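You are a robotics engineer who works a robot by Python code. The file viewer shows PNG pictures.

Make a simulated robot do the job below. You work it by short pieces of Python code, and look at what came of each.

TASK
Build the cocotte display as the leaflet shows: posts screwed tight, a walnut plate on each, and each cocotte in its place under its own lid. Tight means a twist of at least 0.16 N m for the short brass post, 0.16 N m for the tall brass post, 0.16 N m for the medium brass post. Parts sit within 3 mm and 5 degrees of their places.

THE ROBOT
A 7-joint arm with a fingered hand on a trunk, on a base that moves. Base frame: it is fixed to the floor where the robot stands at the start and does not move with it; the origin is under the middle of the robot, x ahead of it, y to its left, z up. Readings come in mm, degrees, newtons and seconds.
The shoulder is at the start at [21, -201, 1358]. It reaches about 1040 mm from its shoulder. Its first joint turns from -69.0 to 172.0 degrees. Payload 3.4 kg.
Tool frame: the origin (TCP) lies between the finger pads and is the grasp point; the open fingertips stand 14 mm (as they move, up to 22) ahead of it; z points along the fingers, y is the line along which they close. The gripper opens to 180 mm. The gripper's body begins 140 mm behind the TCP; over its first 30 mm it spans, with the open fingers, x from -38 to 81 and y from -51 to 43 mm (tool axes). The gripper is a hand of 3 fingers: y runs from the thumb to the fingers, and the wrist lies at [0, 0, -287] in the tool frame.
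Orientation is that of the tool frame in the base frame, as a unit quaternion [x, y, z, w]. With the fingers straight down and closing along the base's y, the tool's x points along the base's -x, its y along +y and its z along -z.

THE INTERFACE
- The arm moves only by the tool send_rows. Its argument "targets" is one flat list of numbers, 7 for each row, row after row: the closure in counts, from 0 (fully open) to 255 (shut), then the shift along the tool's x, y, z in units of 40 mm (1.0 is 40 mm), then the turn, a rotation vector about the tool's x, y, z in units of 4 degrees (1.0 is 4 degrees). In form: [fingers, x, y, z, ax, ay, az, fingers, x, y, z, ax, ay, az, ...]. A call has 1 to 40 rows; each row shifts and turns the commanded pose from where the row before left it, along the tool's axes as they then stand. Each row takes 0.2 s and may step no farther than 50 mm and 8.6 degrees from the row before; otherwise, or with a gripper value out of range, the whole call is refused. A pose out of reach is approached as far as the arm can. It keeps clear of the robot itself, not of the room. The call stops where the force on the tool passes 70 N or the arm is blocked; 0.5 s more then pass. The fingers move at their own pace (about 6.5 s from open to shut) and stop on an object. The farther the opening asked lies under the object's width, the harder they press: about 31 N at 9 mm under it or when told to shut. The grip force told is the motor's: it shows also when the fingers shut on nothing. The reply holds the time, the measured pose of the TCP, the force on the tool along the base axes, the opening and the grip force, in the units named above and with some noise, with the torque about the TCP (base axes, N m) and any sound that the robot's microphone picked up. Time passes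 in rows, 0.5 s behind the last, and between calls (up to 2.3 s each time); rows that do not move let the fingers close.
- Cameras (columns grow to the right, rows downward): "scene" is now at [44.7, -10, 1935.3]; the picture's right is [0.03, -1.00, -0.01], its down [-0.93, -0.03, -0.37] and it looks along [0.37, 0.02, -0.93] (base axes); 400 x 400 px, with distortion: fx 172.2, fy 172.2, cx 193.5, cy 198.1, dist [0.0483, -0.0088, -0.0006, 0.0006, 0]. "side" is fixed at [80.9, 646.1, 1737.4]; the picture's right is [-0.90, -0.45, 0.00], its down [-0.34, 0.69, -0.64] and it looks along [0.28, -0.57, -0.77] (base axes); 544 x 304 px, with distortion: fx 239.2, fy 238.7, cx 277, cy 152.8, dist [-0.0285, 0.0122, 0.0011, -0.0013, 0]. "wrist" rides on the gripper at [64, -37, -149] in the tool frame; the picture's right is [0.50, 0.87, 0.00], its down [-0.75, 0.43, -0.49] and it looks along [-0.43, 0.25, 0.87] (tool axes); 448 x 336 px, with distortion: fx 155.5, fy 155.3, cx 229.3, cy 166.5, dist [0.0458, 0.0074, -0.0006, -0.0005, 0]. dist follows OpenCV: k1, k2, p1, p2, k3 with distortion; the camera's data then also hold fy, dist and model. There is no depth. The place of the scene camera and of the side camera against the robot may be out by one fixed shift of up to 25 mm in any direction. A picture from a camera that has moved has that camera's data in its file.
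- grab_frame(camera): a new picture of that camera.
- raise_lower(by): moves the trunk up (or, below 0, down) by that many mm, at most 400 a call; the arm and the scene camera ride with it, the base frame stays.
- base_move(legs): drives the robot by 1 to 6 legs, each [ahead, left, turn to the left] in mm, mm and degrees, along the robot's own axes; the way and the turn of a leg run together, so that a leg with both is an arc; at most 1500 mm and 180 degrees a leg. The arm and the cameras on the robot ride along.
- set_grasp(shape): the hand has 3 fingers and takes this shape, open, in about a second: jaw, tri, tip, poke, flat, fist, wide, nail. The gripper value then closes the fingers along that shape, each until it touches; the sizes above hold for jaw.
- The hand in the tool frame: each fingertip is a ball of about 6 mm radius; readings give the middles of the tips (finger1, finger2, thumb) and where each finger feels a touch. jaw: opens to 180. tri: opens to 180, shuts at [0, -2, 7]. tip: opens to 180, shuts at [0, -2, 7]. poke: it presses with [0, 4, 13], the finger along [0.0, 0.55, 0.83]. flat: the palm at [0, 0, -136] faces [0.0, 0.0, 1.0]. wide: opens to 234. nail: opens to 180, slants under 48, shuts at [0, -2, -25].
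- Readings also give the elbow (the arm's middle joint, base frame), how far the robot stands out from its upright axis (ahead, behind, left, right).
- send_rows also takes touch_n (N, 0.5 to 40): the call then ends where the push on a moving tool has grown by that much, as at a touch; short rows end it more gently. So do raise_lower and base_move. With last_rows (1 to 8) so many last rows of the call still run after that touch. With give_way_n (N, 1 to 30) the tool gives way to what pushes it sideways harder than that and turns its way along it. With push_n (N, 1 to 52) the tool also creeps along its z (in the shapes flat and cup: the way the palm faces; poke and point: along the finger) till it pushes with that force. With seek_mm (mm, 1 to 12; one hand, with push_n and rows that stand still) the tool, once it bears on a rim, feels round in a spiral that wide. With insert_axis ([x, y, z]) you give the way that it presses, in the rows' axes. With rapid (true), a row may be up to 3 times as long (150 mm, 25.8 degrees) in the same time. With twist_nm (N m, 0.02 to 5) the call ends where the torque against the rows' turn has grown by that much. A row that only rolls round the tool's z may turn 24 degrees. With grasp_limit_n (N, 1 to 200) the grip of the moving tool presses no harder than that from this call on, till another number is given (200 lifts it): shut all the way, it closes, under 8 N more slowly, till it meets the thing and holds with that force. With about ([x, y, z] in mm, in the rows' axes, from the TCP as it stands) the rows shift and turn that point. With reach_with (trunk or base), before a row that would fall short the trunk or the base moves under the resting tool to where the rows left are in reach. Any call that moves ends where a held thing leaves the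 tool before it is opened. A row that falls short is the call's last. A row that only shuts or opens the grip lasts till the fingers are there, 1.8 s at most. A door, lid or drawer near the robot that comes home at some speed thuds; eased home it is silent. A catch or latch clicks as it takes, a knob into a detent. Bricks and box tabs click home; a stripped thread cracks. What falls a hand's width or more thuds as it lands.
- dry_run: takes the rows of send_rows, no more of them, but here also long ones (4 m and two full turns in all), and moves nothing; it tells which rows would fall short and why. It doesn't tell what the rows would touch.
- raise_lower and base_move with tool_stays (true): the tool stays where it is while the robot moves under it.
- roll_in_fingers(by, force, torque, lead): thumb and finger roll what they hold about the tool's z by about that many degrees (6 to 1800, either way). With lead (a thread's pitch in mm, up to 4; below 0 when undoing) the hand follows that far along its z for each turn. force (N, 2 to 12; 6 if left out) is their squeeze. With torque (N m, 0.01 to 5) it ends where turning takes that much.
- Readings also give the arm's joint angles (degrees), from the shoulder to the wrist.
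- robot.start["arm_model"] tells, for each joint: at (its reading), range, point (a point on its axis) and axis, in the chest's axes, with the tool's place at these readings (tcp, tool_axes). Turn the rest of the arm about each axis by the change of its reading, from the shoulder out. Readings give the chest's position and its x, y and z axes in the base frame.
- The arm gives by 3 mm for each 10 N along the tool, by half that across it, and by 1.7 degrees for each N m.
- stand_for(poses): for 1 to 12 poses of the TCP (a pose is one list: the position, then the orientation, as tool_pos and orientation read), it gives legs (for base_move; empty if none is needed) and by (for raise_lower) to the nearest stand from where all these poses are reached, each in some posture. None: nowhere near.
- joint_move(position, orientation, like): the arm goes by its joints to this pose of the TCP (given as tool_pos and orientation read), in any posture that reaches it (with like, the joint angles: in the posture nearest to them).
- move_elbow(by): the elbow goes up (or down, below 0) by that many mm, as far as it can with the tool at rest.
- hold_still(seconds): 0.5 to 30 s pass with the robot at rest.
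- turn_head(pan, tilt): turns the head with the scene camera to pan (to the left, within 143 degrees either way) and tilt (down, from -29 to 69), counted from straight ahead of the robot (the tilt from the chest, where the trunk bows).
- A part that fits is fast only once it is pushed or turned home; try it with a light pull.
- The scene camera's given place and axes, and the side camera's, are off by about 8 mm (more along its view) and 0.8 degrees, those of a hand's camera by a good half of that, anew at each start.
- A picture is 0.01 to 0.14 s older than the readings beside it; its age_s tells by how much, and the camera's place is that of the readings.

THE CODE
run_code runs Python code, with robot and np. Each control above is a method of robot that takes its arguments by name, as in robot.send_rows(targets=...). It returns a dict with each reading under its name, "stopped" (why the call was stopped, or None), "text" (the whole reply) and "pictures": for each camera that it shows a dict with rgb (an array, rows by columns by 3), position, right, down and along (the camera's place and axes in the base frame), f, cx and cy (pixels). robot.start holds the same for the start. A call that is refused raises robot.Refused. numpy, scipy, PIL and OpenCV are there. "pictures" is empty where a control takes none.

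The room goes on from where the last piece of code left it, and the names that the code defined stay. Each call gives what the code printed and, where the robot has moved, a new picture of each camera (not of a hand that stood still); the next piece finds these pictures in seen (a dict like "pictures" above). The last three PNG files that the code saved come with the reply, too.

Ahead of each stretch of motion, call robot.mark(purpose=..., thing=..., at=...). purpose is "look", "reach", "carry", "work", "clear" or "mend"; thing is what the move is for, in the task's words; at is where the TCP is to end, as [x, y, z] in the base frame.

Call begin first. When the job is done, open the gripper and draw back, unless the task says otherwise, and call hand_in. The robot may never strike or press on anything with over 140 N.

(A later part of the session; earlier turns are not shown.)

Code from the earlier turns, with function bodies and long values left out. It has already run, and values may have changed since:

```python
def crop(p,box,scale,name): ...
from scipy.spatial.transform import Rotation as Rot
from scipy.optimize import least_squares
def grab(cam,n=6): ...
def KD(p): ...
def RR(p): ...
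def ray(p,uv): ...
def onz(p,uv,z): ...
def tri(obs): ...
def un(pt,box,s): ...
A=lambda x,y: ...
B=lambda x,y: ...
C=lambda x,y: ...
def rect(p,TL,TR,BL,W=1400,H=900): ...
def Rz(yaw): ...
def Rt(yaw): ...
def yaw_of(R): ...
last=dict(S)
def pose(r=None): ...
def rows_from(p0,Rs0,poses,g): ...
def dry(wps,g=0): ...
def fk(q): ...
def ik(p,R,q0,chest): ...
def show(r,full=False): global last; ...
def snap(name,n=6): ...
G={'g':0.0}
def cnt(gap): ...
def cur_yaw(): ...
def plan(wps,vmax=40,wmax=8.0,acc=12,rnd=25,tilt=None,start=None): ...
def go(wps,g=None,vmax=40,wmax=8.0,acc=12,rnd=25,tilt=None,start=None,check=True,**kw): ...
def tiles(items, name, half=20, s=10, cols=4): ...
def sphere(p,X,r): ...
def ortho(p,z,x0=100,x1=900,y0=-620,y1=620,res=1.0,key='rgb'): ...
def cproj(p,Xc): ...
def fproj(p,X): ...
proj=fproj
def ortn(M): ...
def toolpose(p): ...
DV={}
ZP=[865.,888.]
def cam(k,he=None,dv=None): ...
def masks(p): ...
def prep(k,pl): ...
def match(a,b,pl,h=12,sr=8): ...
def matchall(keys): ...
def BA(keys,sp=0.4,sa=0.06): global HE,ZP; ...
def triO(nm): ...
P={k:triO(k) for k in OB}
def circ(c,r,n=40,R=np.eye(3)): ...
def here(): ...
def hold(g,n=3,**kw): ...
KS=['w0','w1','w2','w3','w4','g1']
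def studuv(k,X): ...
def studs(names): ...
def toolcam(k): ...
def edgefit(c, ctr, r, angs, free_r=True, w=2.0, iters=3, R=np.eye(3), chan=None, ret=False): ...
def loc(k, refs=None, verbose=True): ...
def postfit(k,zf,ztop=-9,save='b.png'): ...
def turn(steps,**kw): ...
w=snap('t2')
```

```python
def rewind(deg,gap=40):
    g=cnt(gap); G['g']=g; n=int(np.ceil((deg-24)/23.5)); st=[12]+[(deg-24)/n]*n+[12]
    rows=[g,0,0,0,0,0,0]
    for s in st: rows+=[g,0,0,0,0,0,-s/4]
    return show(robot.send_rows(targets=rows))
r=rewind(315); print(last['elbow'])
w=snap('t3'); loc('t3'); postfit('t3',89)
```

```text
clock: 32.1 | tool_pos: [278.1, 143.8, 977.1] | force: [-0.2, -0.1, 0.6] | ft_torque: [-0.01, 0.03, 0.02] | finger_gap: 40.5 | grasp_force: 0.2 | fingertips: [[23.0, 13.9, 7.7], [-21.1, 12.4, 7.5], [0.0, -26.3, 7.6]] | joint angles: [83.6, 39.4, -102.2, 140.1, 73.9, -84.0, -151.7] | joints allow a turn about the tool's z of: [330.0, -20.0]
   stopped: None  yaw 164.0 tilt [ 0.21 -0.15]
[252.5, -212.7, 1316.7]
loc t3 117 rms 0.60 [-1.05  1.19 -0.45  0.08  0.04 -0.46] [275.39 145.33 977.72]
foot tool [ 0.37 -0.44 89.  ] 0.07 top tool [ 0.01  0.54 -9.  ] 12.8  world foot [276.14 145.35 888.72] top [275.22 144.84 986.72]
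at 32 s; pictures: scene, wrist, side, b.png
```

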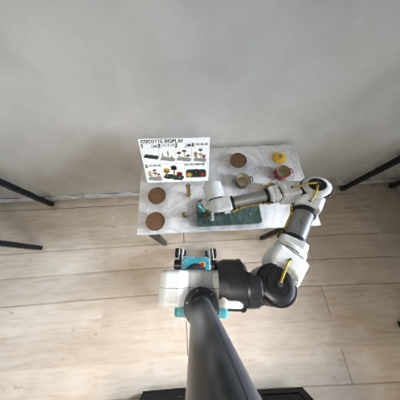

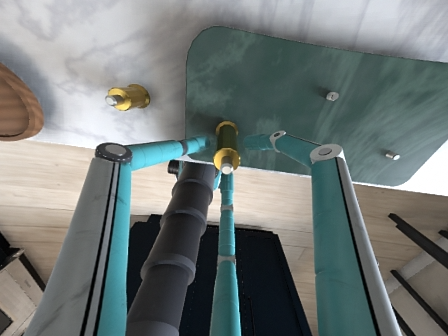

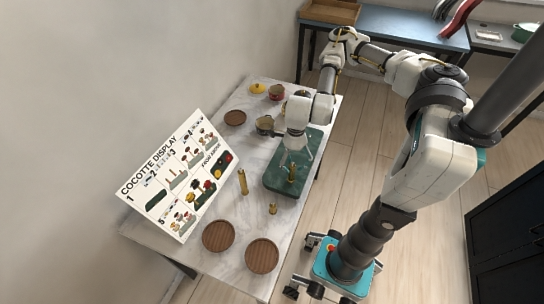

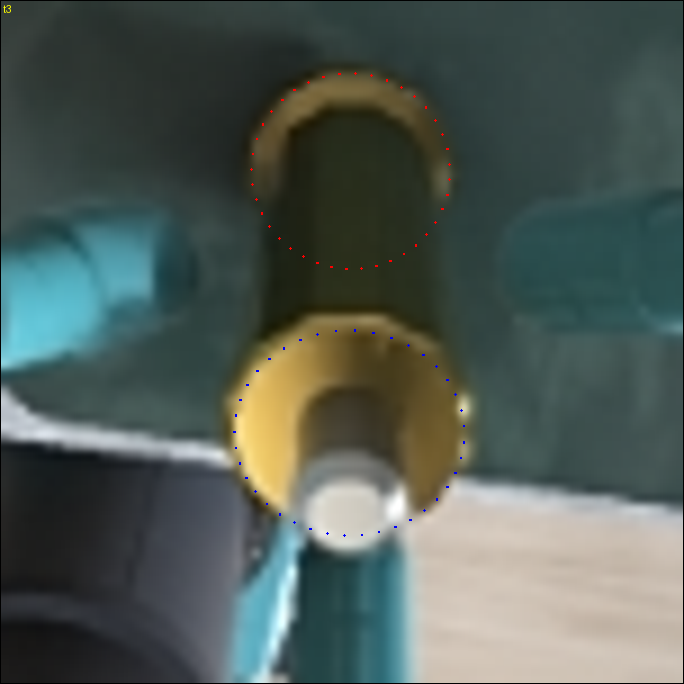

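```python
def regrip(dxy=(0,0),dz=0,n=3,lim=25):
    t,R=here(); d=R.T@np.array([dxy[0],dxy[1],dz])/40; G['g']=255
    return show(robot.send_rows(targets=[255,*map(float,d),0,0,0]+[255,0,0,0,0,0,0]*n,grasp_limit_n=lim))
r=regrip((0.8,0.1))
r=turn([5]+[10]*31+[5],push_n=3,twist_nm=0.12)
print(here()[0])
w=snap('t4'); loc('t4'); postfit('t4',87)
```

```text
clock: 34.2 | tool_pos: [279.0, 144.9, 977.9] | force: [-1.5, 2.5, -0.5] | mean force: [-0.96, 1.78, -0.09] | ft_torque: [-0.02, 0.03, 0.01] | finger_gap: 23.5 | grasp_force: 25.2 | fingertips: [[14.5, 9.3, 6.8], [-14.1, 7.6, 7.5], [-0.1, -16.2, 5.7]] | touch: [[12.3, 7.2, 5.7], [-11.1, 6.8, 7.3], [0.1, -12.9, 5.7]] | joint angles: [83.6, 39.4, -102.2, 139.9, 73.9, -84.0, -151.7] | joints allow a turn about the tool's z of: [330.0, -20.0]
   stopped: None  yaw 163.9 tilt [ 0.21 -0.15]
clock: 41.4 | tool_pos: [277.2, 145.4, 974.8] | force: [-1.8, 1.2, 3.6] | ft_torque: [0.0, -0.02, 0.05] | finger_gap: 23.8 | grasp_force: 25.2 | fingertips: [[15.6, 9.6, 5.9], [-14.1, 7.6, 7.5], [-0.1, -16.2, 5.7]] | touch: [[11.7, 7.1, 5.6], [-10.4, 6.9, 6.8], [0.2, -12.9, 6.1]] | joint angles: [52.0, 36.2, -71.0, 139.2, 65.4, -108.8, 160.1] | joints allow a turn about the tool's z of: [10.0, -340.0]
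   stopped: None  yaw -156.2 tilt [-0.11 -0.02]
[277.5  144.89 975.47]
loc t4 32 rms 0.71 [-1.44  1.05 -0.48  0.02  0.07  0.15] [276.16 145.77 975.21]
foot tool [ 0.5   0.67 87.  ] 0.08 top tool [-0.94  1.06 -9.  ] 13.3  world foot [276.67 145.28 888.21] top [275.76 144.44 984.21]
at 41 s; pictures: scene, wrist, side, b.png
```

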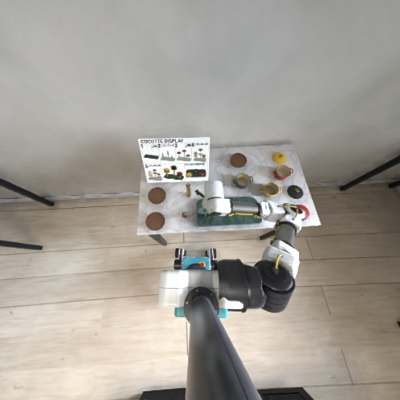

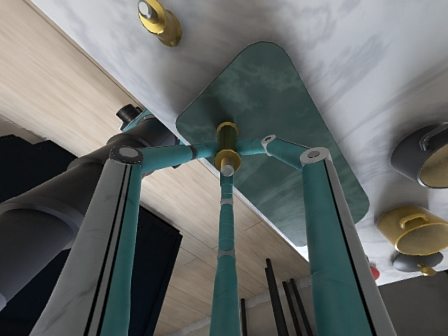

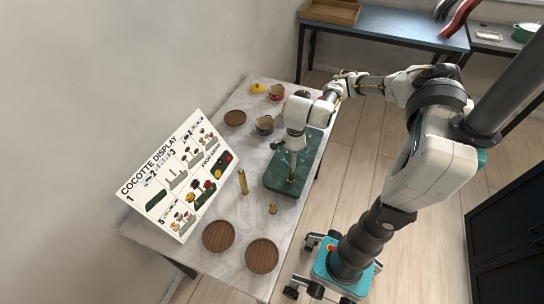

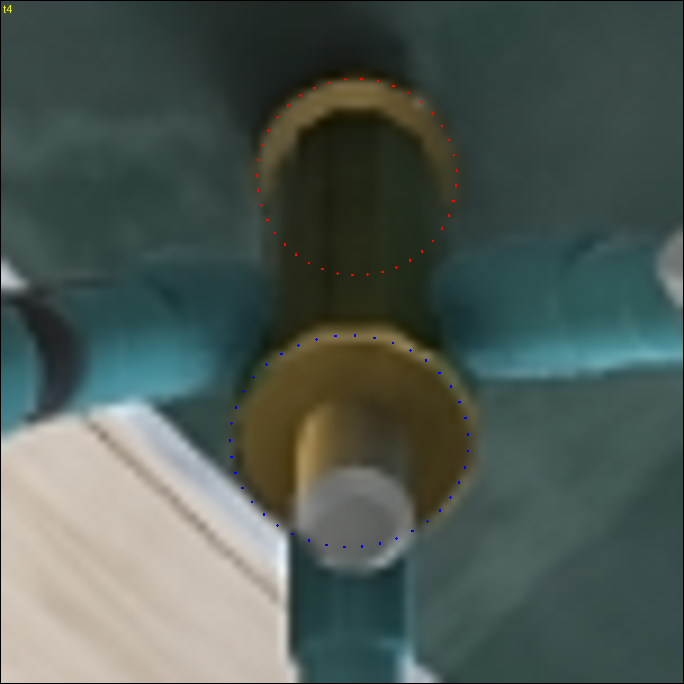

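```python
r=rewind(315)
r=regrip((0,0),0)
r=turn([5]+[9]*34+[5],push_n=3,twist_nm=0.12)
print(here()[0])
w=snap('t5'); loc('t5'); postfit('t5',86)
```

```text
clock: 46.0 | tool_pos: [277.9, 144.6, 974.7] | force: [0.7, -0.6, -0.7] | ft_torque: [0.02, -0.02, 0.04] | finger_gap: 39.8 | grasp_force: 0.0 | fingertips: [[23.2, 13.9, 7.9], [-23.2, 13.1, 6.4], [0.6, -25.5, 7.1]] | joint angles: [83.5, 39.6, -102.6, 139.8, 73.6, -83.5, -146.8] | joints allow a turn about the tool's z of: [330.0, -20.0]
   stopped: None  yaw 158.7 tilt [ 0.2  -0.15]
clock: 47.8 | tool_pos: [277.9, 144.7, 974.2] | force: [-0.1, 0.1, -0.1] | mean force: [0.05, -0.03, 0.0] | ft_torque: [0.0, -0.02, -0.02] | finger_gap: 25.9 | grasp_force: 17.2 | fingertips: [[14.1, 8.7, 7.4], [-14.6, 9.6, 7.6], [0.9, -17.3, 6.2]] | touch: [[10.7, 7.9, 7.7], [-11.1, 6.5, 6.3], [0.6, -13.5, 6.0]] | joint angles: [83.4, 39.6, -102.6, 139.8, 73.5, -83.6, -146.6] | joints allow a turn about the tool's z of: [330.0, -20.0]
   stopped: None  yaw 158.7 tilt [ 0.2  -0.15]
clock: 55.5 | tool_pos: [278.6, 144.3, 972.1] | force: [0.1, -0.9, 3.0] | ft_torque: [0.01, 0.02, 0.05] | finger_gap: 26.5 | grasp_force: 25.0 | fingertips: [[14.0, 7.4, 4.9], [-13.7, 7.8, 5.9], [0.9, -17.3, 6.2]] | touch: [[12.6, 5.4, 6.0], [-11.3, 7.5, 6.1], [-0.7, -13.9, 5.6]] | joint angles: [51.5, 36.2, -71.1, 139.0, 64.7, -108.9, 160.9] | joints allow a turn about the tool's z of: [10.0, -340.0]
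   stopped: None  yaw -157.4 tilt [ 0.04 -0.22]
[277.82 144.5  971.99]
loc t5 35 rms 0.80 [-0.87  0.48 -0.02  0.01  0.05  0.27] [276.68 145.05 971.93]
foot tool [-0.25 -0.7  86.  ] 0.07 top tool [-1.94  0.13 -9.  ] 13.6  world foot [276.09 145.33 885.93] top [274.95 144.2  980.93]
at 56 s; pictures: scene, wrist, side, b.png
```

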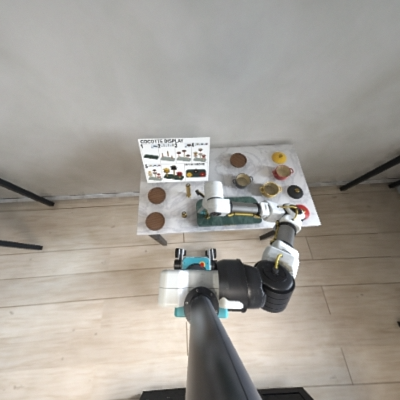

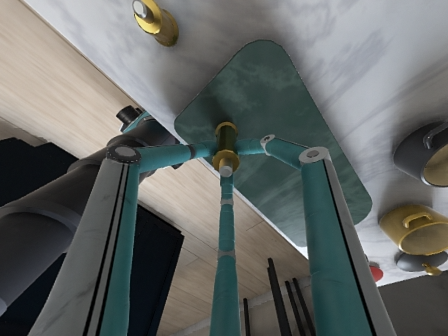

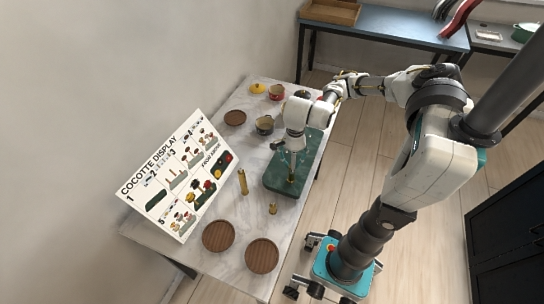

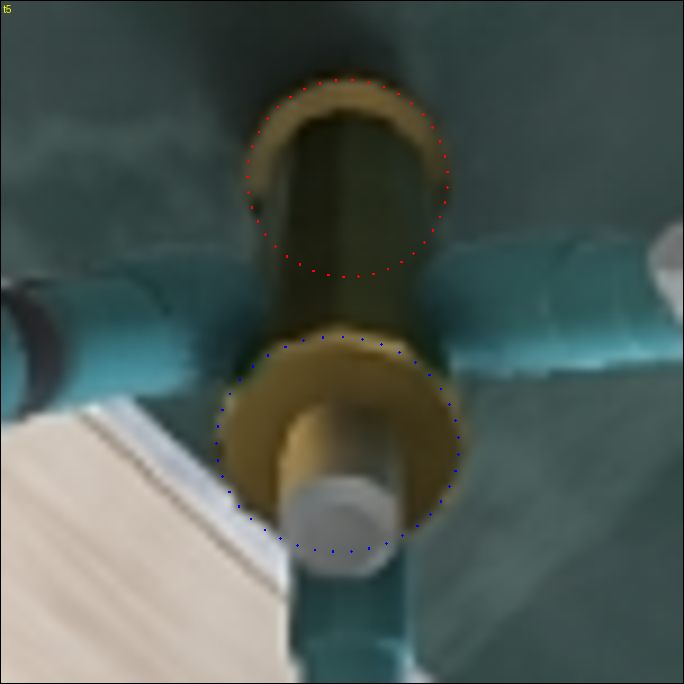

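```python
r=rewind(328)
r=regrip((0,0),1.5)
r=turn([5]+[9]*35+[5],push_n=2.5,twist_nm=0.12)
print(here()[0])
w=snap('t6'); loc('t6'); postfit('t6',86)
```

```text
clock: 60.1 | tool_pos: [278.2, 144.1, 971.5] | force: [-0.6, 0.1, 0.1] | ft_torque: [0.01, -0.01, -0.03] | finger_gap: 41.3 | grasp_force: 0.1 | fingertips: [[22.6, 12.9, 7.4], [-22.1, 13.2, 6.7], [-0.7, -25.8, 6.3]] | joint angles: [86.0, 38.9, -105.9, 139.6, 73.4, -81.1, -158.1] | joints allow a turn about the tool's z of: [340.0, -10.0]
   stopped: None  yaw 170.8 tilt [-0.01 -0.11]
clock: 61.5 | tool_pos: [279.1, 144.7, 972.0] | force: [0.9, 2.1, 0.6] | mean force: [0.18, 0.26, 0.04] | ft_torque: [-0.02, 0.02, 0.0] | finger_gap: 24.3 | grasp_force: 17.9 | fingertips: [[16.1, 7.7, 6.3], [-15.2, 9.1, 6.7], [-0.4, -16.3, 6.7]] | touch: [[11.5, 7.0, 5.6], [-11.2, 6.5, 6.1], [-0.1, -13.0, 6.3]] | joint angles: [86.2, 39.0, -105.7, 139.7, 73.7, -81.1, -158.0] | joints allow a turn about the tool's z of: [340.0, -10.0]
   stopped: None  yaw 170.6 tilt [ 0.1  -0.12]
clock: 69.4 | tool_pos: [278.6, 145.5, 970.9] | force: [0.1, 2.9, 2.9] | ft_torque: [-0.02, -0.03, 0.04] | finger_gap: 25.1 | grasp_force: 25.5 | fingertips: [[13.6, 8.9, 5.8], [-13.6, 10.3, 5.7], [0.2, -15.3, 5.9]] | touch: [[11.6, 7.5, 6.4], [-12.1, 8.1, 6.0], [-0.5, -11.9, 5.8]] | joint angles: [53.5, 36.9, -73.4, 138.9, 65.3, -106.9, 158.5] | joints allow a turn about the tool's z of: [10.0, -340.0]
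   stopped: None  yaw -154.2 tilt [ 0.03 -0.11]
[277.5  145.   970.52]
loc t6 32 rms 0.85 [-0.74  1.37 -0.35  0.03  0.04  0.27] [276.39 146.2  970.04]
foot tool [-0.51  0.75 86.  ] 0.07 top tool [-3.35  2.19 -9.  ] 13.7  world foot [276.07 145.1  884.04] top [274.35 142.78 979.05]
at 69 s; pictures: scene, wrist, side, b.png
```

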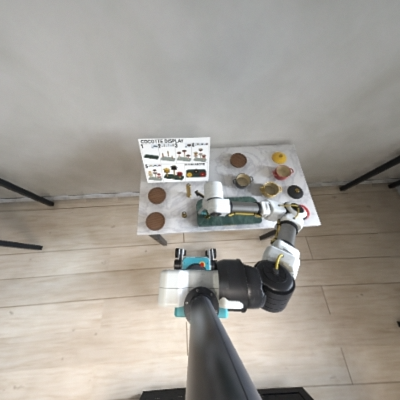

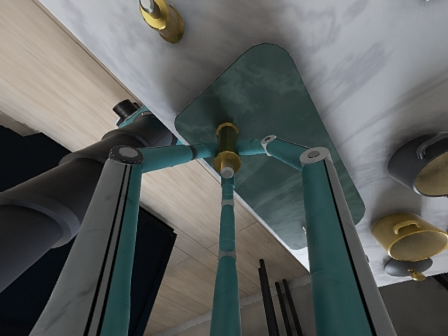

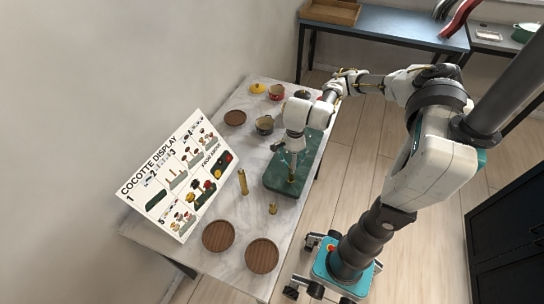

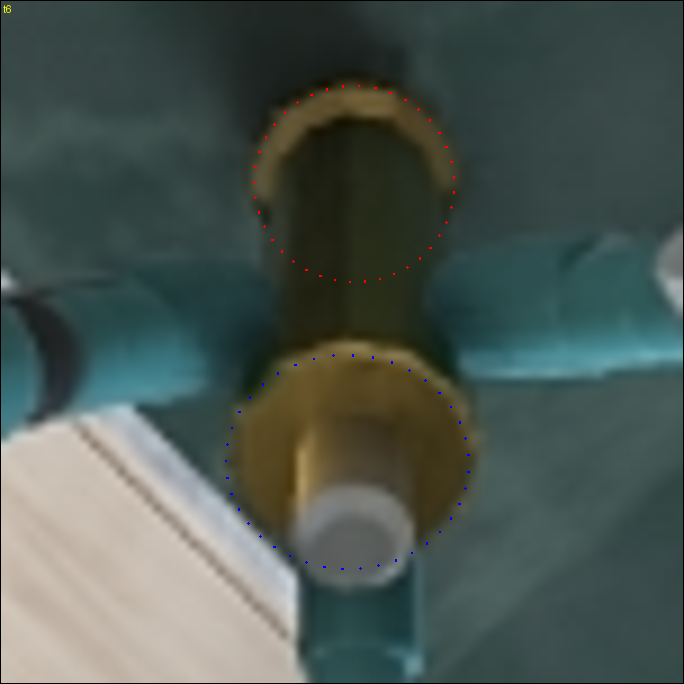

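```python
def tile2uv(k,x,y,half=38,s=9):
    u=proj(toolcam(k),[0,0,15])[0]; return np.array([round(u[0])-half+x/s-.5,round(u[1])-half+y/s-.5])
def z_on_axis(c,uv,xy):
    d=ray(c,uv)[0]; o=c['position']; t=((np.array(xy)-o[:2])@d[:2])/(d[:2]@d[:2]); return o+t*d
it=[]
for k,(x,y),ax in [('g1',(333,505),(482.2,110.6)),('t1',(334,502),0),('t2',(337,503),0),('t3',(349,502),0),('t4',(355,518),0),('t5',(340,527),0),('t6',(352,537),0)]:
    c=cam(k); ax=ax or (276.2,145.5); X=z_on_axis(c,tile2uv(k,x,y),ax); f=edgefit(c,X,5.4,np.arange(0,360,10),w=1.2)
    X2=z_on_axis(c,proj(c,f[0])[0],ax); print(k,X,X2,round(f[1],2)); it.append((c,proj(c,X)[0],[proj(c,circ(f[0],f[1],24))],k))
tiles(it,'a.png',half=14,s=10,cols=4)
```

```text
g1 [482.03 110.61 968.03] [481.72 110.62 968.02] 5.92
t1 [ 276.26  145.07 1005.28] [ 276.26  145.03 1004.64] 5.83
t2 [ 276.75  145.13 1003.62] [ 276.79  145.1  1004.22] 6.15
t3 [ 276.3   145.05 1003.38] [ 276.26  145.21 1003.15] 5.75
t4 [ 277.03  144.87 1002.1 ] [ 276.82  145.02 1002.67] 6.21
t5 [ 276.47  145.28 1001.  ] [ 276.32  145.4  1001.13] 6.19
t6 [276.77 145.1  999.78] [ 276.77  145.1  1000.03] 6.12
at 69 s; pictures: a.png
```

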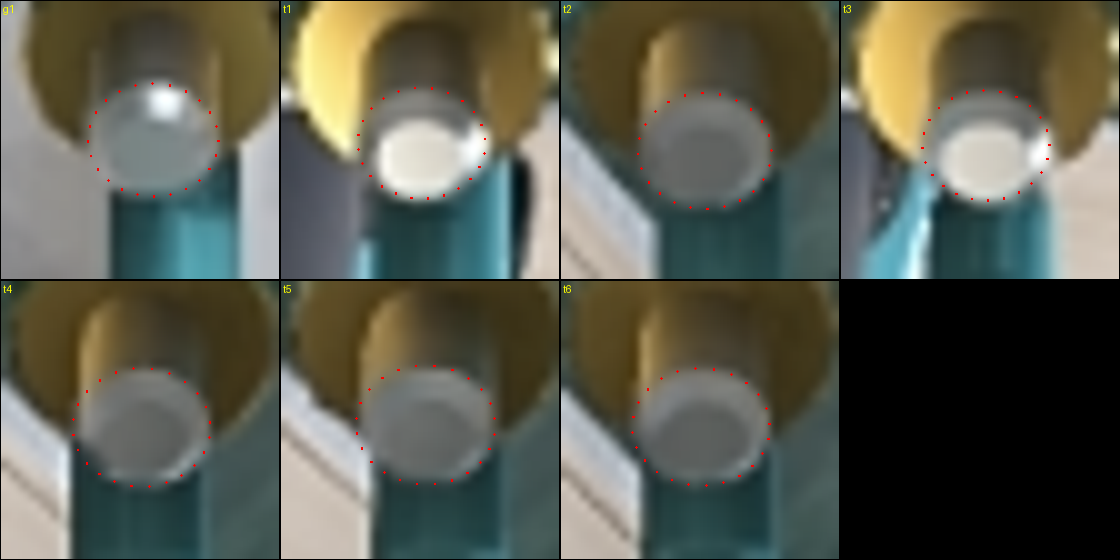

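```python
r=rewind(324)
r=regrip((0,0),1.0)
r=turn([4]+[8]*39,push_n=2.5,twist_nm=0.14)
print(here()[0])
```

```text
clock: 74.4 | tool_pos: [277.7, 145.5, 970.6] | force: [-0.3, 0.2, 0.9] | ft_torque: [0.01, -0.02, 0.03] | finger_gap: 40.1 | grasp_force: 0.1 | fingertips: [[21.6, 13.1, 6.7], [-21.9, 12.7, 6.8], [-0.1, -26.4, 7.9]] | joint angles: [84.9, 38.9, -105.0, 139.6, 73.1, -81.9, -157.3] | joints allow a turn about the tool's z of: [340.0, -10.0]
   stopped: None  yaw 169.9 tilt [-0.02 -0.23]
clock: 76.4 | tool_pos: [279.2, 146.1, 970.3] | force: [0.6, 1.4, -0.4] | mean force: [1.2, 2.47, 0.38] | ft_torque: [0.02, -0.01, 0.02] | finger_gap: 24.9 | grasp_force: 25.8 | fingertips: [[15.0, 9.2, 5.3], [-13.4, 9.3, 5.3], [-0.2, -15.2, 5.8]] | touch: [[11.8, 6.5, 5.5], [-11.7, 6.6, 5.6], [0.3, -11.9, 6.2]] | joint angles: [84.9, 39.0, -104.9, 139.6, 73.2, -81.9, -157.2] | joints allow a turn about the tool's z of: [340.0, -10.0]
   stopped: None  yaw 169.7 tilt [ 0.09 -0.24]
clock: 81.5 | tool_pos: [280.6, 143.3, 969.1] | force: [0.3, 1.0, 1.0] | ft_torque: [-0.03, -0.01, 0.1] | finger_gap: 24.8 | grasp_force: 25.1 | fingertips: [[16.1, 8.2, 6.0], [-12.8, 9.0, 6.3], [-0.2, -15.2, 5.8]] | touch: [[13.3, 5.7, 5.1], [-10.4, 8.6, 5.8], [-0.1, -12.0, 6.5]] | joint angles: [69.7, 39.8, -89.8, 139.2, 69.7, -94.0, 1.8] | joints allow a turn about the tool's z of: [180.0, -180.0] | stopped in row 22: the torque grew by the amount asked; the commanded pose is now the measured one
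   stopped: stopped in row 22: the torque grew by the amount asked; the commanded pose is now the measured one  yaw 7.2 tilt [ 0.14 -0.45]
[279.06 144.17 968.95]
at 81 s; pictures: scene, wrist, side
```

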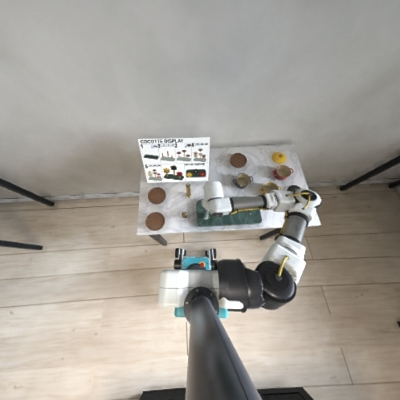

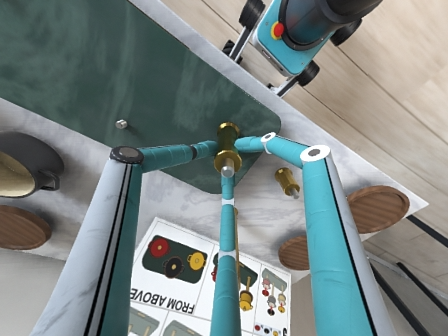

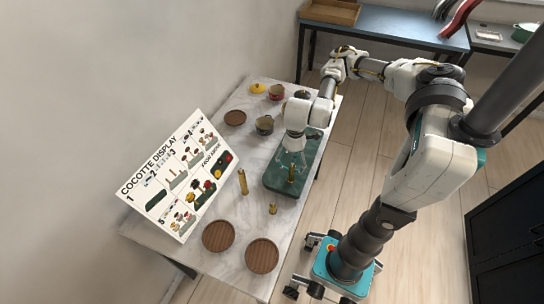

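```python
r=turn([1.5]*4,twist_nm=0.17)
w=snap('t7'); crop(w,(184,110,274,190),10,'a.png')
```

```text
clock: 82.9 | tool_pos: [280.6, 143.0, 969.1] | force: [0.5, 0.5, -0.2] | ft_torque: [0.0, 0.04, 0.27] | finger_gap: 24.9 | grasp_force: 25.7 | fingertips: [[16.1, 8.2, 6.0], [-13.8, 8.7, 6.1], [-0.2, -15.2, 5.8]] | touch: [[13.4, 7.3, 6.3], [-11.3, 7.5, 6.4], [-0.2, -11.8, 5.3]] | joint angles: [69.1, 39.9, -89.3, 139.3, 69.3, -94.3, 7.1] | joints allow a turn about the tool's z of: [170.0, -180.0]
   stopped: None  yaw 1.6 tilt [ 0.35 -0.22]
at 83 s; pictures: scene, wrist, side, a.png
```

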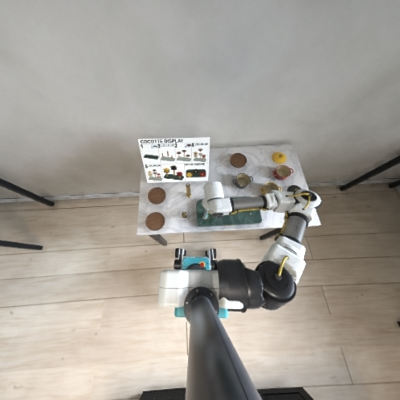

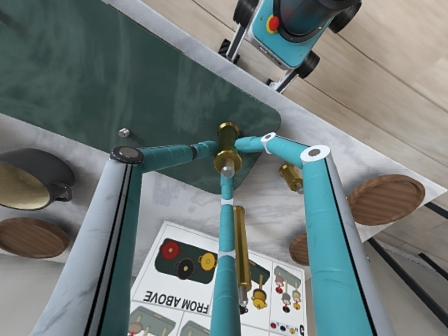

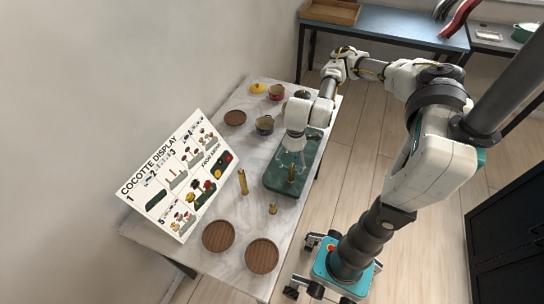

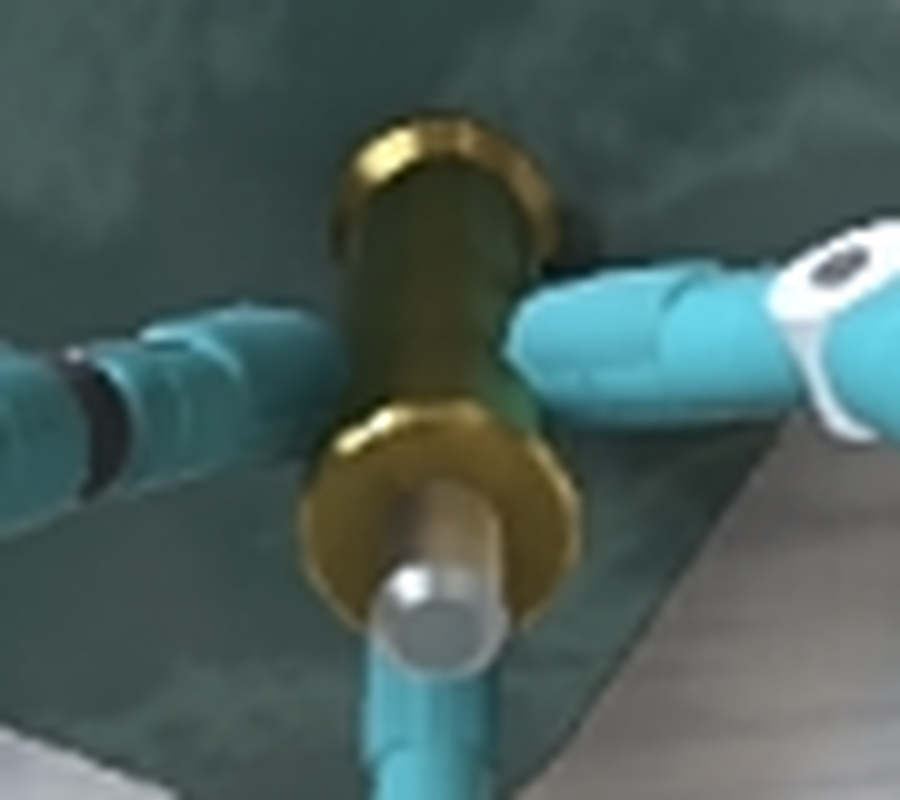

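```python
loc('t7')
def toward(c,X): d=c['position']-X; return np.degrees(np.arctan2(d[1],d[0]))
def footfit(k,xy,z):
    c=cam(k); X=np.array([*xy,z]); a=toward(c,X); return edgefit(c,X,17.05,np.arange(a-90,a+91,6),free_r=False,w=2.5)
t0=onz(cam('w4'),un((749,572),(0,0),3),853)[0]; s0=onz(cam('w3'),un((1098,425),(0,0),3),853)[0]; print(t0,s0)
it=[]
for nm,X,ks,h in [('tall',t0,['w3','w4','g1'],150),('short',s0,['w3','w4','h1','t1','t7'],50)]:
    for k in ks:
        f=footfit(k,X[:2],853); print(nm,k,f[0],round(f[2],2)); c=cam(k); x,y,_=f[0]
        it.append((c,proj(c,[x,y,850+h*.7])[0],[proj(c,circ(f[0],17)),proj(c,circ([x,y,850+h],13.5)),proj(c,circ([x,y,850+h+17],6,16))],k+nm))
tiles(it,'a.png',half=56,s=3,cols=4)
print(z_on_axis(cam('w4'),un((791,799),(0,0),3),t0[:2]), z_on_axis(cam('h1'),(120.5,104.5),s0[:2]))
```

```text
loc t7 79 rms 0.56 [-1.89  1.7  -0.34 -0.    0.09  0.27] [278.32 144.77 969.34]
[432.23 263.9  853.  ] [283.18 293.84 853.  ]
tall w3 [431.85 264.58 853.  ] 0.13
tall w4 [432.42 265.38 853.  ] 0.11
tall g1 [432.66 264.57 853.  ] 0.12
short w3 [287.6  291.26 853.  ] 0.15
short w4 [289.12 288.73 853.  ] 0.16
short h1 [288.24 290.18 853.  ] 0.12
short t1 [288.27 290.22 853.  ] 0.15
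short t7 [288.62 291.58 853.  ] 0.15
[ 432.26  263.91 1018.28] [287.43 295.59 912.1 ]
at 83 s; pictures: a.png
```

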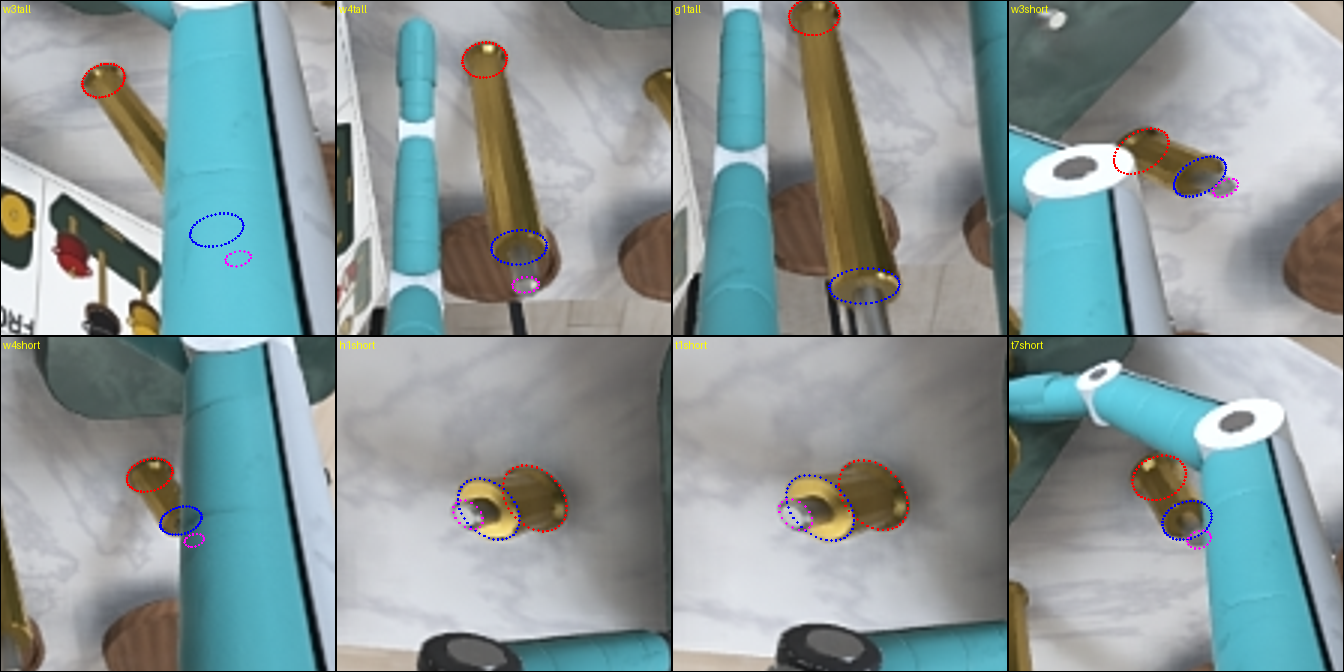

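```python
robot.mark(purpose='clear',thing='medium brass post',at=[278,145,1025])
r=hold(cnt(52),1)
robot.mark(purpose='reach',thing='tall brass post',at=[432.4,264.8,992])
t,R=here()
r=go([(t[0],t[1],1022,2),(310,168,1052,14),(410,247,1052,54),(432.4,264.8,1038,60)],vmax=32,acc=10,rnd=18,start=(t,R))
w=snap('w5'); loc('w5'); f=footfit('w5',(432.4,264.8),853); print(f[:3]); c=cam('w5'); x,y,_=f[0]
tiles([(c,proj(c,[x,y,960])[0],[proj(c,circ(f[0],17)),proj(c,circ([x,y,1000],13.5)),proj(c,circ([x,y,1017],6,16))],'w5')],'b.png',half=36,s=9)
```

```text
clock: 84.3 | tool_pos: [280.6, 143.2, 969.1] | force: [-0.3, -0.6, -0.6] | mean force: [0.26, -0.08, 0.22] | ft_torque: [0.01, -0.03, -0.01] | finger_gap: 51.0 | grasp_force: 0.1 | fingertips: [[28.0, 16.4, 7.7], [-26.7, 16.2, 7.2], [0.2, -32.6, 8.0]] | joint angles: [69.0, 39.9, -89.2, 139.4, 69.3, -94.3, 7.6] | joints allow a turn about the tool's z of: [170.0, -180.0]
   stopped: None  yaw 1.1 tilt [ 0.23 -0.11]
rows 12 aim [ 432.4  264.8 1038. ]
clock: 87.2 | tool_pos: [434.1, 266.4, 1038.7] | force: [0.0, 0.2, 0.9] | ft_torque: [0.01, -0.01, 0.0] | finger_gap: 50.9 | grasp_force: 0.0 | fingertips: [[28.0, 16.4, 7.7], [-27.5, 16.3, 6.8], [0.2, -32.6, 8.0]] | joint angles: [80.6, 17.5, -84.1, 104.8, 81.8, -95.4, -62.9] | joints allow a turn about the tool's z of: [240.0, -100.0]
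   stopped: None  yaw 59.6 tilt [-0.16  0.04]
loc w5 82 rms 0.41 [-1.34  0.07 -0.06  0.01  0.08  0.02] [ 430.99  267.05 1038.27]
(array([432.23, 266.54, 853.  ]), np.float64(17.049986533620345), 0.12708551372671784)
at 87 s; pictures: scene, wrist, side, b.png
```

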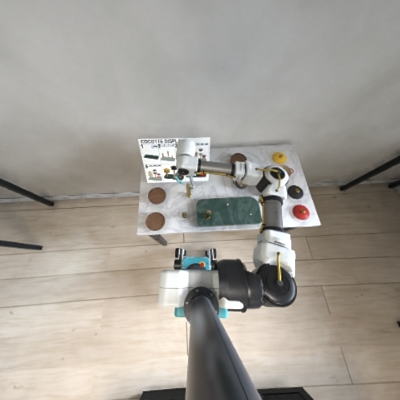

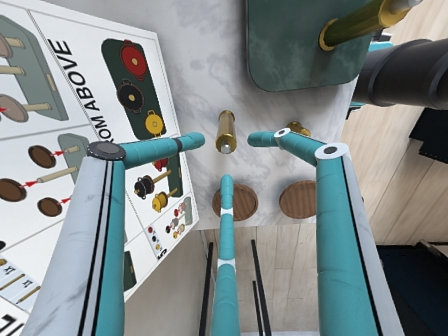

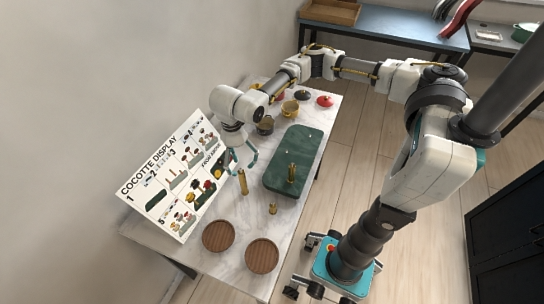

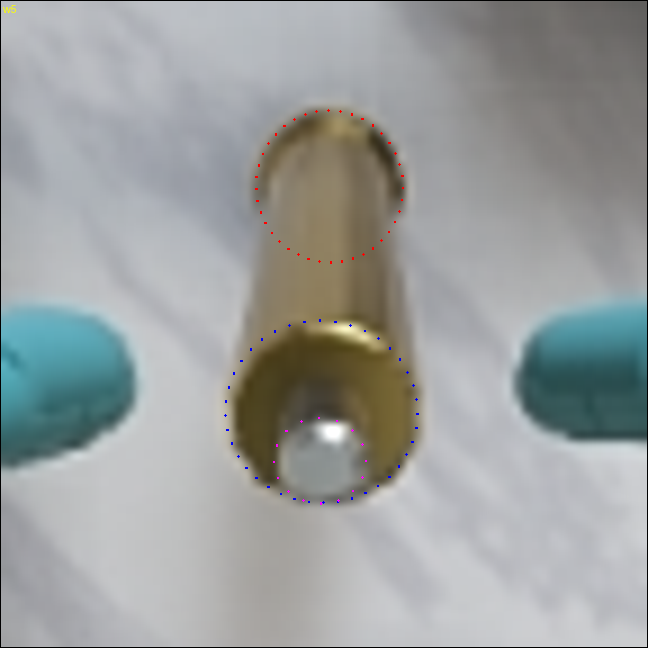

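```python
r=go([(432.0,266.2,991,60)],g=cnt(42),vmax=18,acc=7,start=cam('w5')['tp'])
r=hold(255,5,grasp_limit_n=25)
w=snap('g2'); loc('g2'); postfit('g2',138)
assert 22<last['finger_gap']<29
robot.mark(purpose='carry',thing='tall brass post',at=[356.8,15.3,1029])
t,R=cam('g2')['tp']
r=go([(t[0],t[1],1030,61),(424,238,1062,70),(364,40,1062,130),(356.8,15.3,1045,138)],vmax=30,acc=9,start=(t,R))
w=snap('h2'); loc('h2'); postfit('h2',138,save='a.png')
```

```text
rows 5 aim [432.  266.2 991. ]
clock: 88.6 | tool_pos: [433.6, 264.5, 990.8] | force: [-0.6, -0.7, -0.7] | ft_torque: [0.0, -0.03, 0.02] | finger_gap: 41.5 | grasp_force: 0.1 | fingertips: [[23.3, 14.6, 5.9], [-24.4, 14.2, 7.4], [-0.3, -27.5, 7.4]] | joint angles: [77.7, 17.6, -87.6, 103.5, 78.0, -91.5, -64.4] | joints allow a turn about the tool's z of: [240.0, -100.0]
   stopped: None  yaw 60.0 tilt [-0.1  -0.06]
clock: 90.8 | tool_pos: [433.6, 263.4, 989.4] | force: [-0.9, 0.3, 0.3] | mean force: [-0.06, -0.14, -0.02] | ft_torque: [0.0, 0.05, 0.02] | finger_gap: 23.4 | grasp_force: 24.8 | fingertips: [[13.9, 9.1, 7.4], [-15.8, 10.5, 7.2], [-0.1, -13.9, 6.0]] | touch: [[12.4, 8.1, 6.8], [-12.1, 8.9, 7.1], [0.6, -10.7, 5.7]] | joint angles: [77.6, 17.6, -87.6, 103.5, 78.0, -91.4, -64.4] | joints allow a turn about the tool's z of: [240.0, -100.0]
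   stopped: None  yaw 60.0 tilt [-0.1  -0.06]
loc g2 73 rms 0.49 [-0.79  1.26  0.2   0.07  0.03  0.02] [432.71 266.09 989.92]
foot tool [ -0.6    0.18 138.  ] 0.06 top tool [-1.32  2.56 -9.  ] 12.9  world foot [432.26 267.01 851.92] top [431.19 268.5  998.93]
rows 15 aim [ 356.8   15.3 1045. ]
clock: 94.3 | tool_pos: [359.1, 13.6, 1048.1] | force: [-0.2, -0.5, -3.2] | ft_torque: [-0.01, -0.03, -0.01] | finger_gap: 23.7 | grasp_force: 25.1 | fingertips: [[13.9, 9.1, 7.4], [-15.8, 10.5, 7.2], [-0.1, -13.9, 6.0]] | touch: [[10.7, 7.3, 6.0], [-12.2, 9.3, 5.3], [-1.0, -10.8, 5.3]] | joint angles: [79.8, 56.9, -82.4, 133.2, 84.6, -93.5, -152.2] | joints allow a turn about the tool's z of: [320.0, -20.0]
   stopped: None  yaw 138.2 tilt [ 0.24 -0.34]
loc h2 134 rms 0.47 [ 0.67 -0.19 -1.33 -0.05 -0.02  0.03] [ 358.08   13.8  1046.67]
foot tool [ -0.55  -0.97 138.  ] 0.12 top tool [ 1.39 -0.27 -9.  ] 13.6  world foot [358.66  13.83 908.67] top [ 359.27   13.14 1055.68]
at 94 s; pictures: scene, wrist, side, b.png, a.png
```

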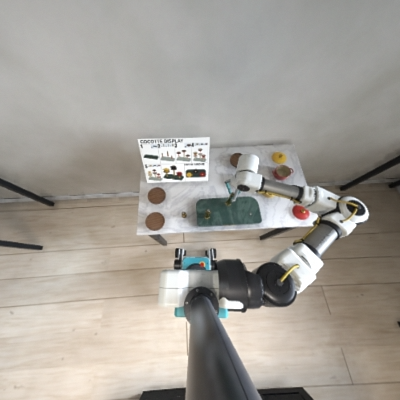

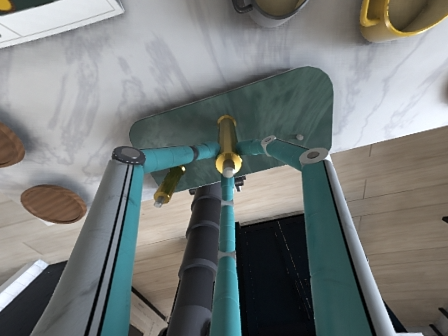

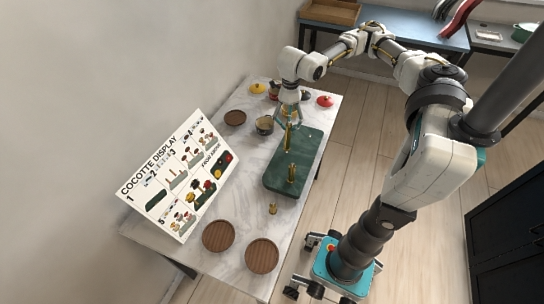

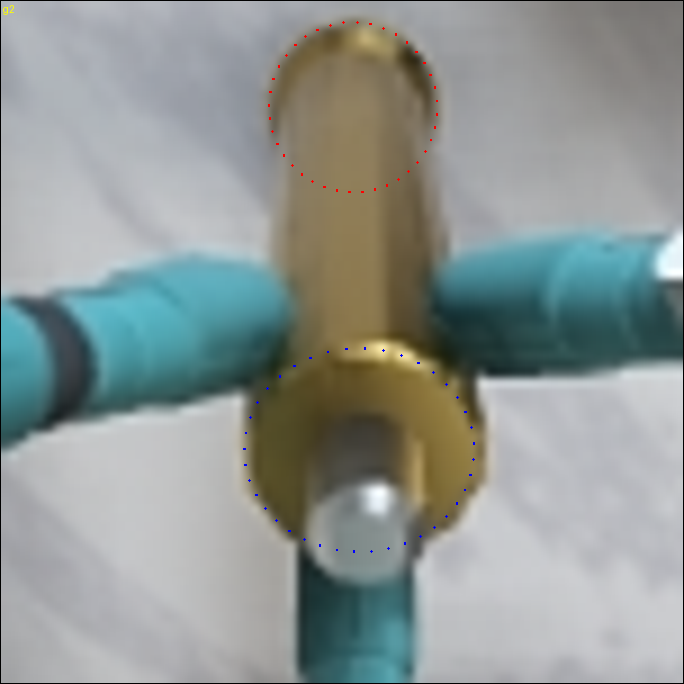

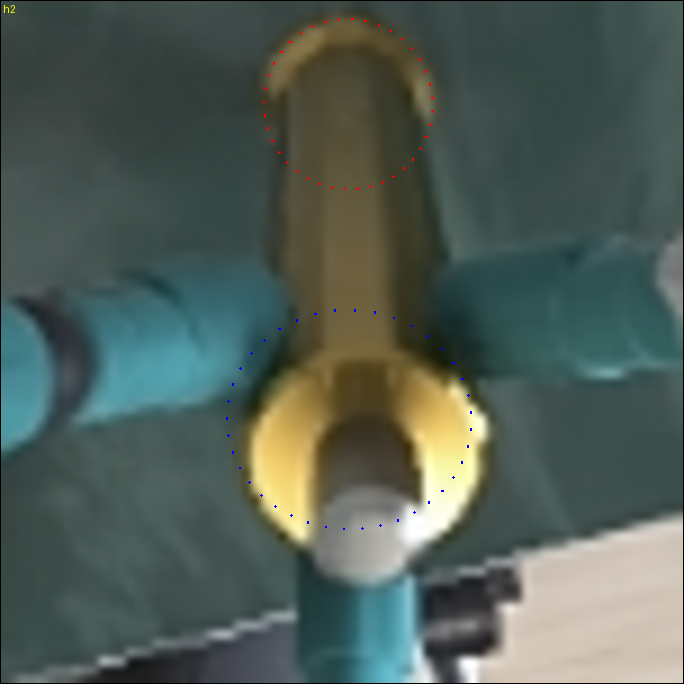

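```python
def pinfit(k,xy_tile,zp):
    c=toolcam(k); X=onz(c,tile2uv(k,*xy_tile),zp)[0]; f=edgefit(c,X,5.9,np.arange(0,360,10),w=1.2); return f
for k,xy in[('g2',(362,532)),('h2',(366,533))]:
    f=pinfit(k,xy,-28); t,R=cam(k)['tp']; print(k,f[0],f[1],t+R@f[0])
print(studuv('h2',P['studR']))
```

```text
g2 [ -0.24   2.85 -28.  ] 5.954243426739512 [ 430.48  267.66 1017.93]
h2 [ -0.37   2.71 -28.  ] 5.691898663125525 [ 355.92   12.24 1074.68]
(array([299.46, 136.65]), array([0., 0.]))
at 94 s; pictures: none, as the robot has not moved
```

```python
def upright(ax_tool,yaw):
    a=Rt(yaw)@ax_tool; a/=np.linalg.norm(a); w=np.cross(a,[0,0,-1]); return np.degrees(w[:2]),Rot.from_rotvec(w).as_matrix()@Rt(yaw)
ft=np.array([-.55,-.97,138]); tl,Rn=upright(ft-[-.37,2.71,-28],138); xy=(np.array([356.9,15.3,0])-Rn@ft)[:2]; print(tl,xy)
r=go([(*xy,1038,138),(*xy,1023,138)],vmax=2.5,acc=2,rnd=3,tilt=tl,start=cam('h2')['tp'],touch_n=3)
w=snap('u1'); loc('u1'); postfit('u1',138); f=pinfit('u1',(366,533),-28); t,R=cam('u1')['tp']; print(f[0],t+R@f[0])
```

```text
[-0.99  0.8 ] [358.6   16.58]
rows 11 aim [ 358.6    16.58 1023.  ]
clock: 96.8 | tool_pos: [361.6, 16.0, 1028.7] | force: [2.1, 0.7, -3.6] | ft_torque: [0.06, -0.02, -0.01] | finger_gap: 23.6 | grasp_force: 24.7 | fingertips: [[13.7, 9.6, 6.0], [-15.0, 8.5, 6.6], [-0.4, -14.7, 6.3]] | touch: [[11.5, 7.4, 5.8], [-12.8, 8.1, 5.5], [-1.1, -12.4, 5.8]] | joint angles: [78.8, 56.0, -84.5, 132.2, 82.6, -92.4, -152.1] | joints allow a turn about the tool's z of: [320.0, -20.0] | stopped in row 10: the force on the tool changed by as much as was asked; the commanded pose now lies on the row's line, as far along as the tool got
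   stopped: stopped in row 10: the force on the tool changed by as much as was asked; the commanded pose now lies on the row's line, as far along as the tool got  yaw 138.2 tilt [-0.5  -0.67]
loc u1 123 rms 0.51 [ 0.2   0.45 -1.05  0.   -0.02  0.08] [ 359.06   16.62 1028.87]
foot tool [ -1.51  -0.25 138.  ] 0.2 top tool [-1.1   2.42 -9.  ] 13.2  world foot [357.1   15.97 890.88] top [ 356.69   15.68 1037.9 ]
[ -0.09   1.72 -28.  ] [ 358.05   15.78 1056.89]
at 97 s; pictures: scene, wrist, side, b.png
```

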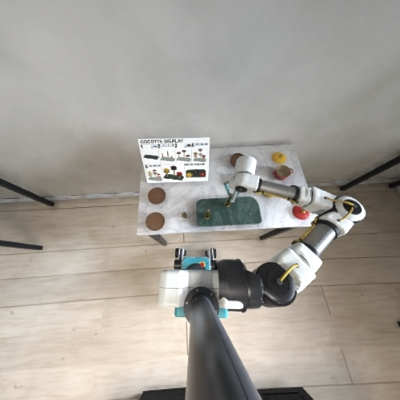

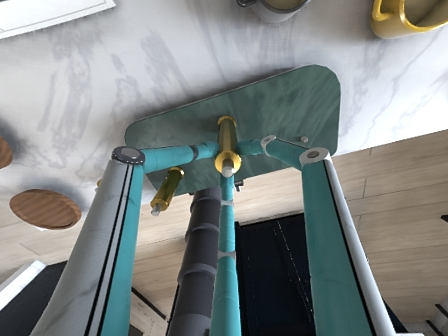

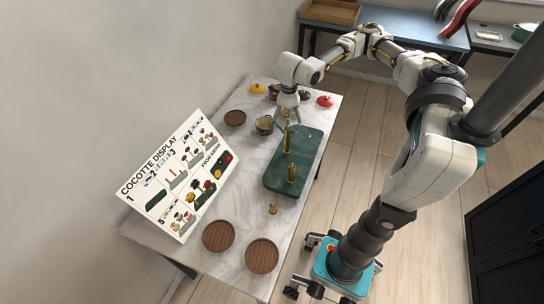

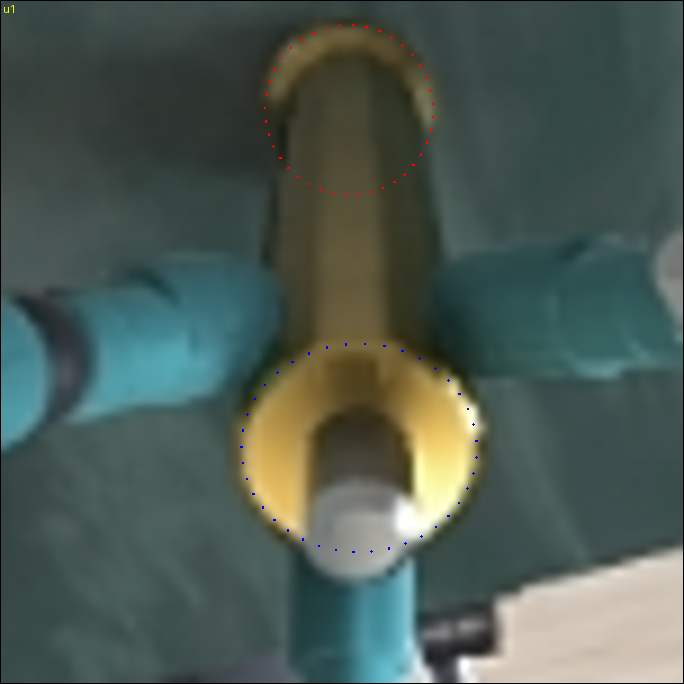

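```python
robot.mark(purpose='work',thing='tall brass post',at=[357,15.5,1023])
def first_stroke(about,total=305):
    t,R=here(); w=R.T@np.degrees(np.cross(R[:,2],[0,0,-1]))/4
    n=int(np.ceil((total-34)/20)); st=[12]+[(total-34)/n]*n+[10]
    rows=[255,0,0,0,w[0]/2,w[1]/2,1, 255,0,0,0,w[0]/2,w[1]/2,2]
    for s in st: rows+=[255,0,0,0,0,0,s/4]
    return show(robot.send_rows(targets=[float(x) for x in rows],push_n=2.5,twist_nm=0.14,about=about))
r=first_stroke([-0.3,1.6,7])
w=snap('u2'); loc('u2'); postfit('u2',138)
```

```text
clock: 101.0 | tool_pos: [358.8, 16.8, 1028.2] | force: [3.8, 0.8, -0.5] | ft_torque: [0.05, -0.03, 0.09] | finger_gap: 23.7 | grasp_force: 24.5 | fingertips: [[13.7, 9.6, 6.0], [-15.0, 8.5, 6.6], [-0.4, -14.7, 6.3]] | touch: [[11.1, 6.5, 6.5], [-13.1, 8.3, 5.8], [0.1, -12.6, 6.1]] | joint angles: [63.0, 53.9, -66.9, 132.6, 78.5, -101.3, 151.8] | joints allow a turn about the tool's z of: [20.0, -320.0]
   stopped: None  yaw -167.4 tilt [-0.08 -0.35]
loc u2 48 rms 0.85 [ 0.61  0.65 -0.35  0.09  0.    0.23] [ 357.56   17.52 1027.77]
foot tool [ -0.74   1.19 138.  ] 0.08 top tool [-0.62  1.65 -9.  ] 13.4  world foot [356.88  15.63 889.78] top [ 357.34   15.81 1036.78]
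at 101 s; pictures: scene, wrist, side, b.png
```

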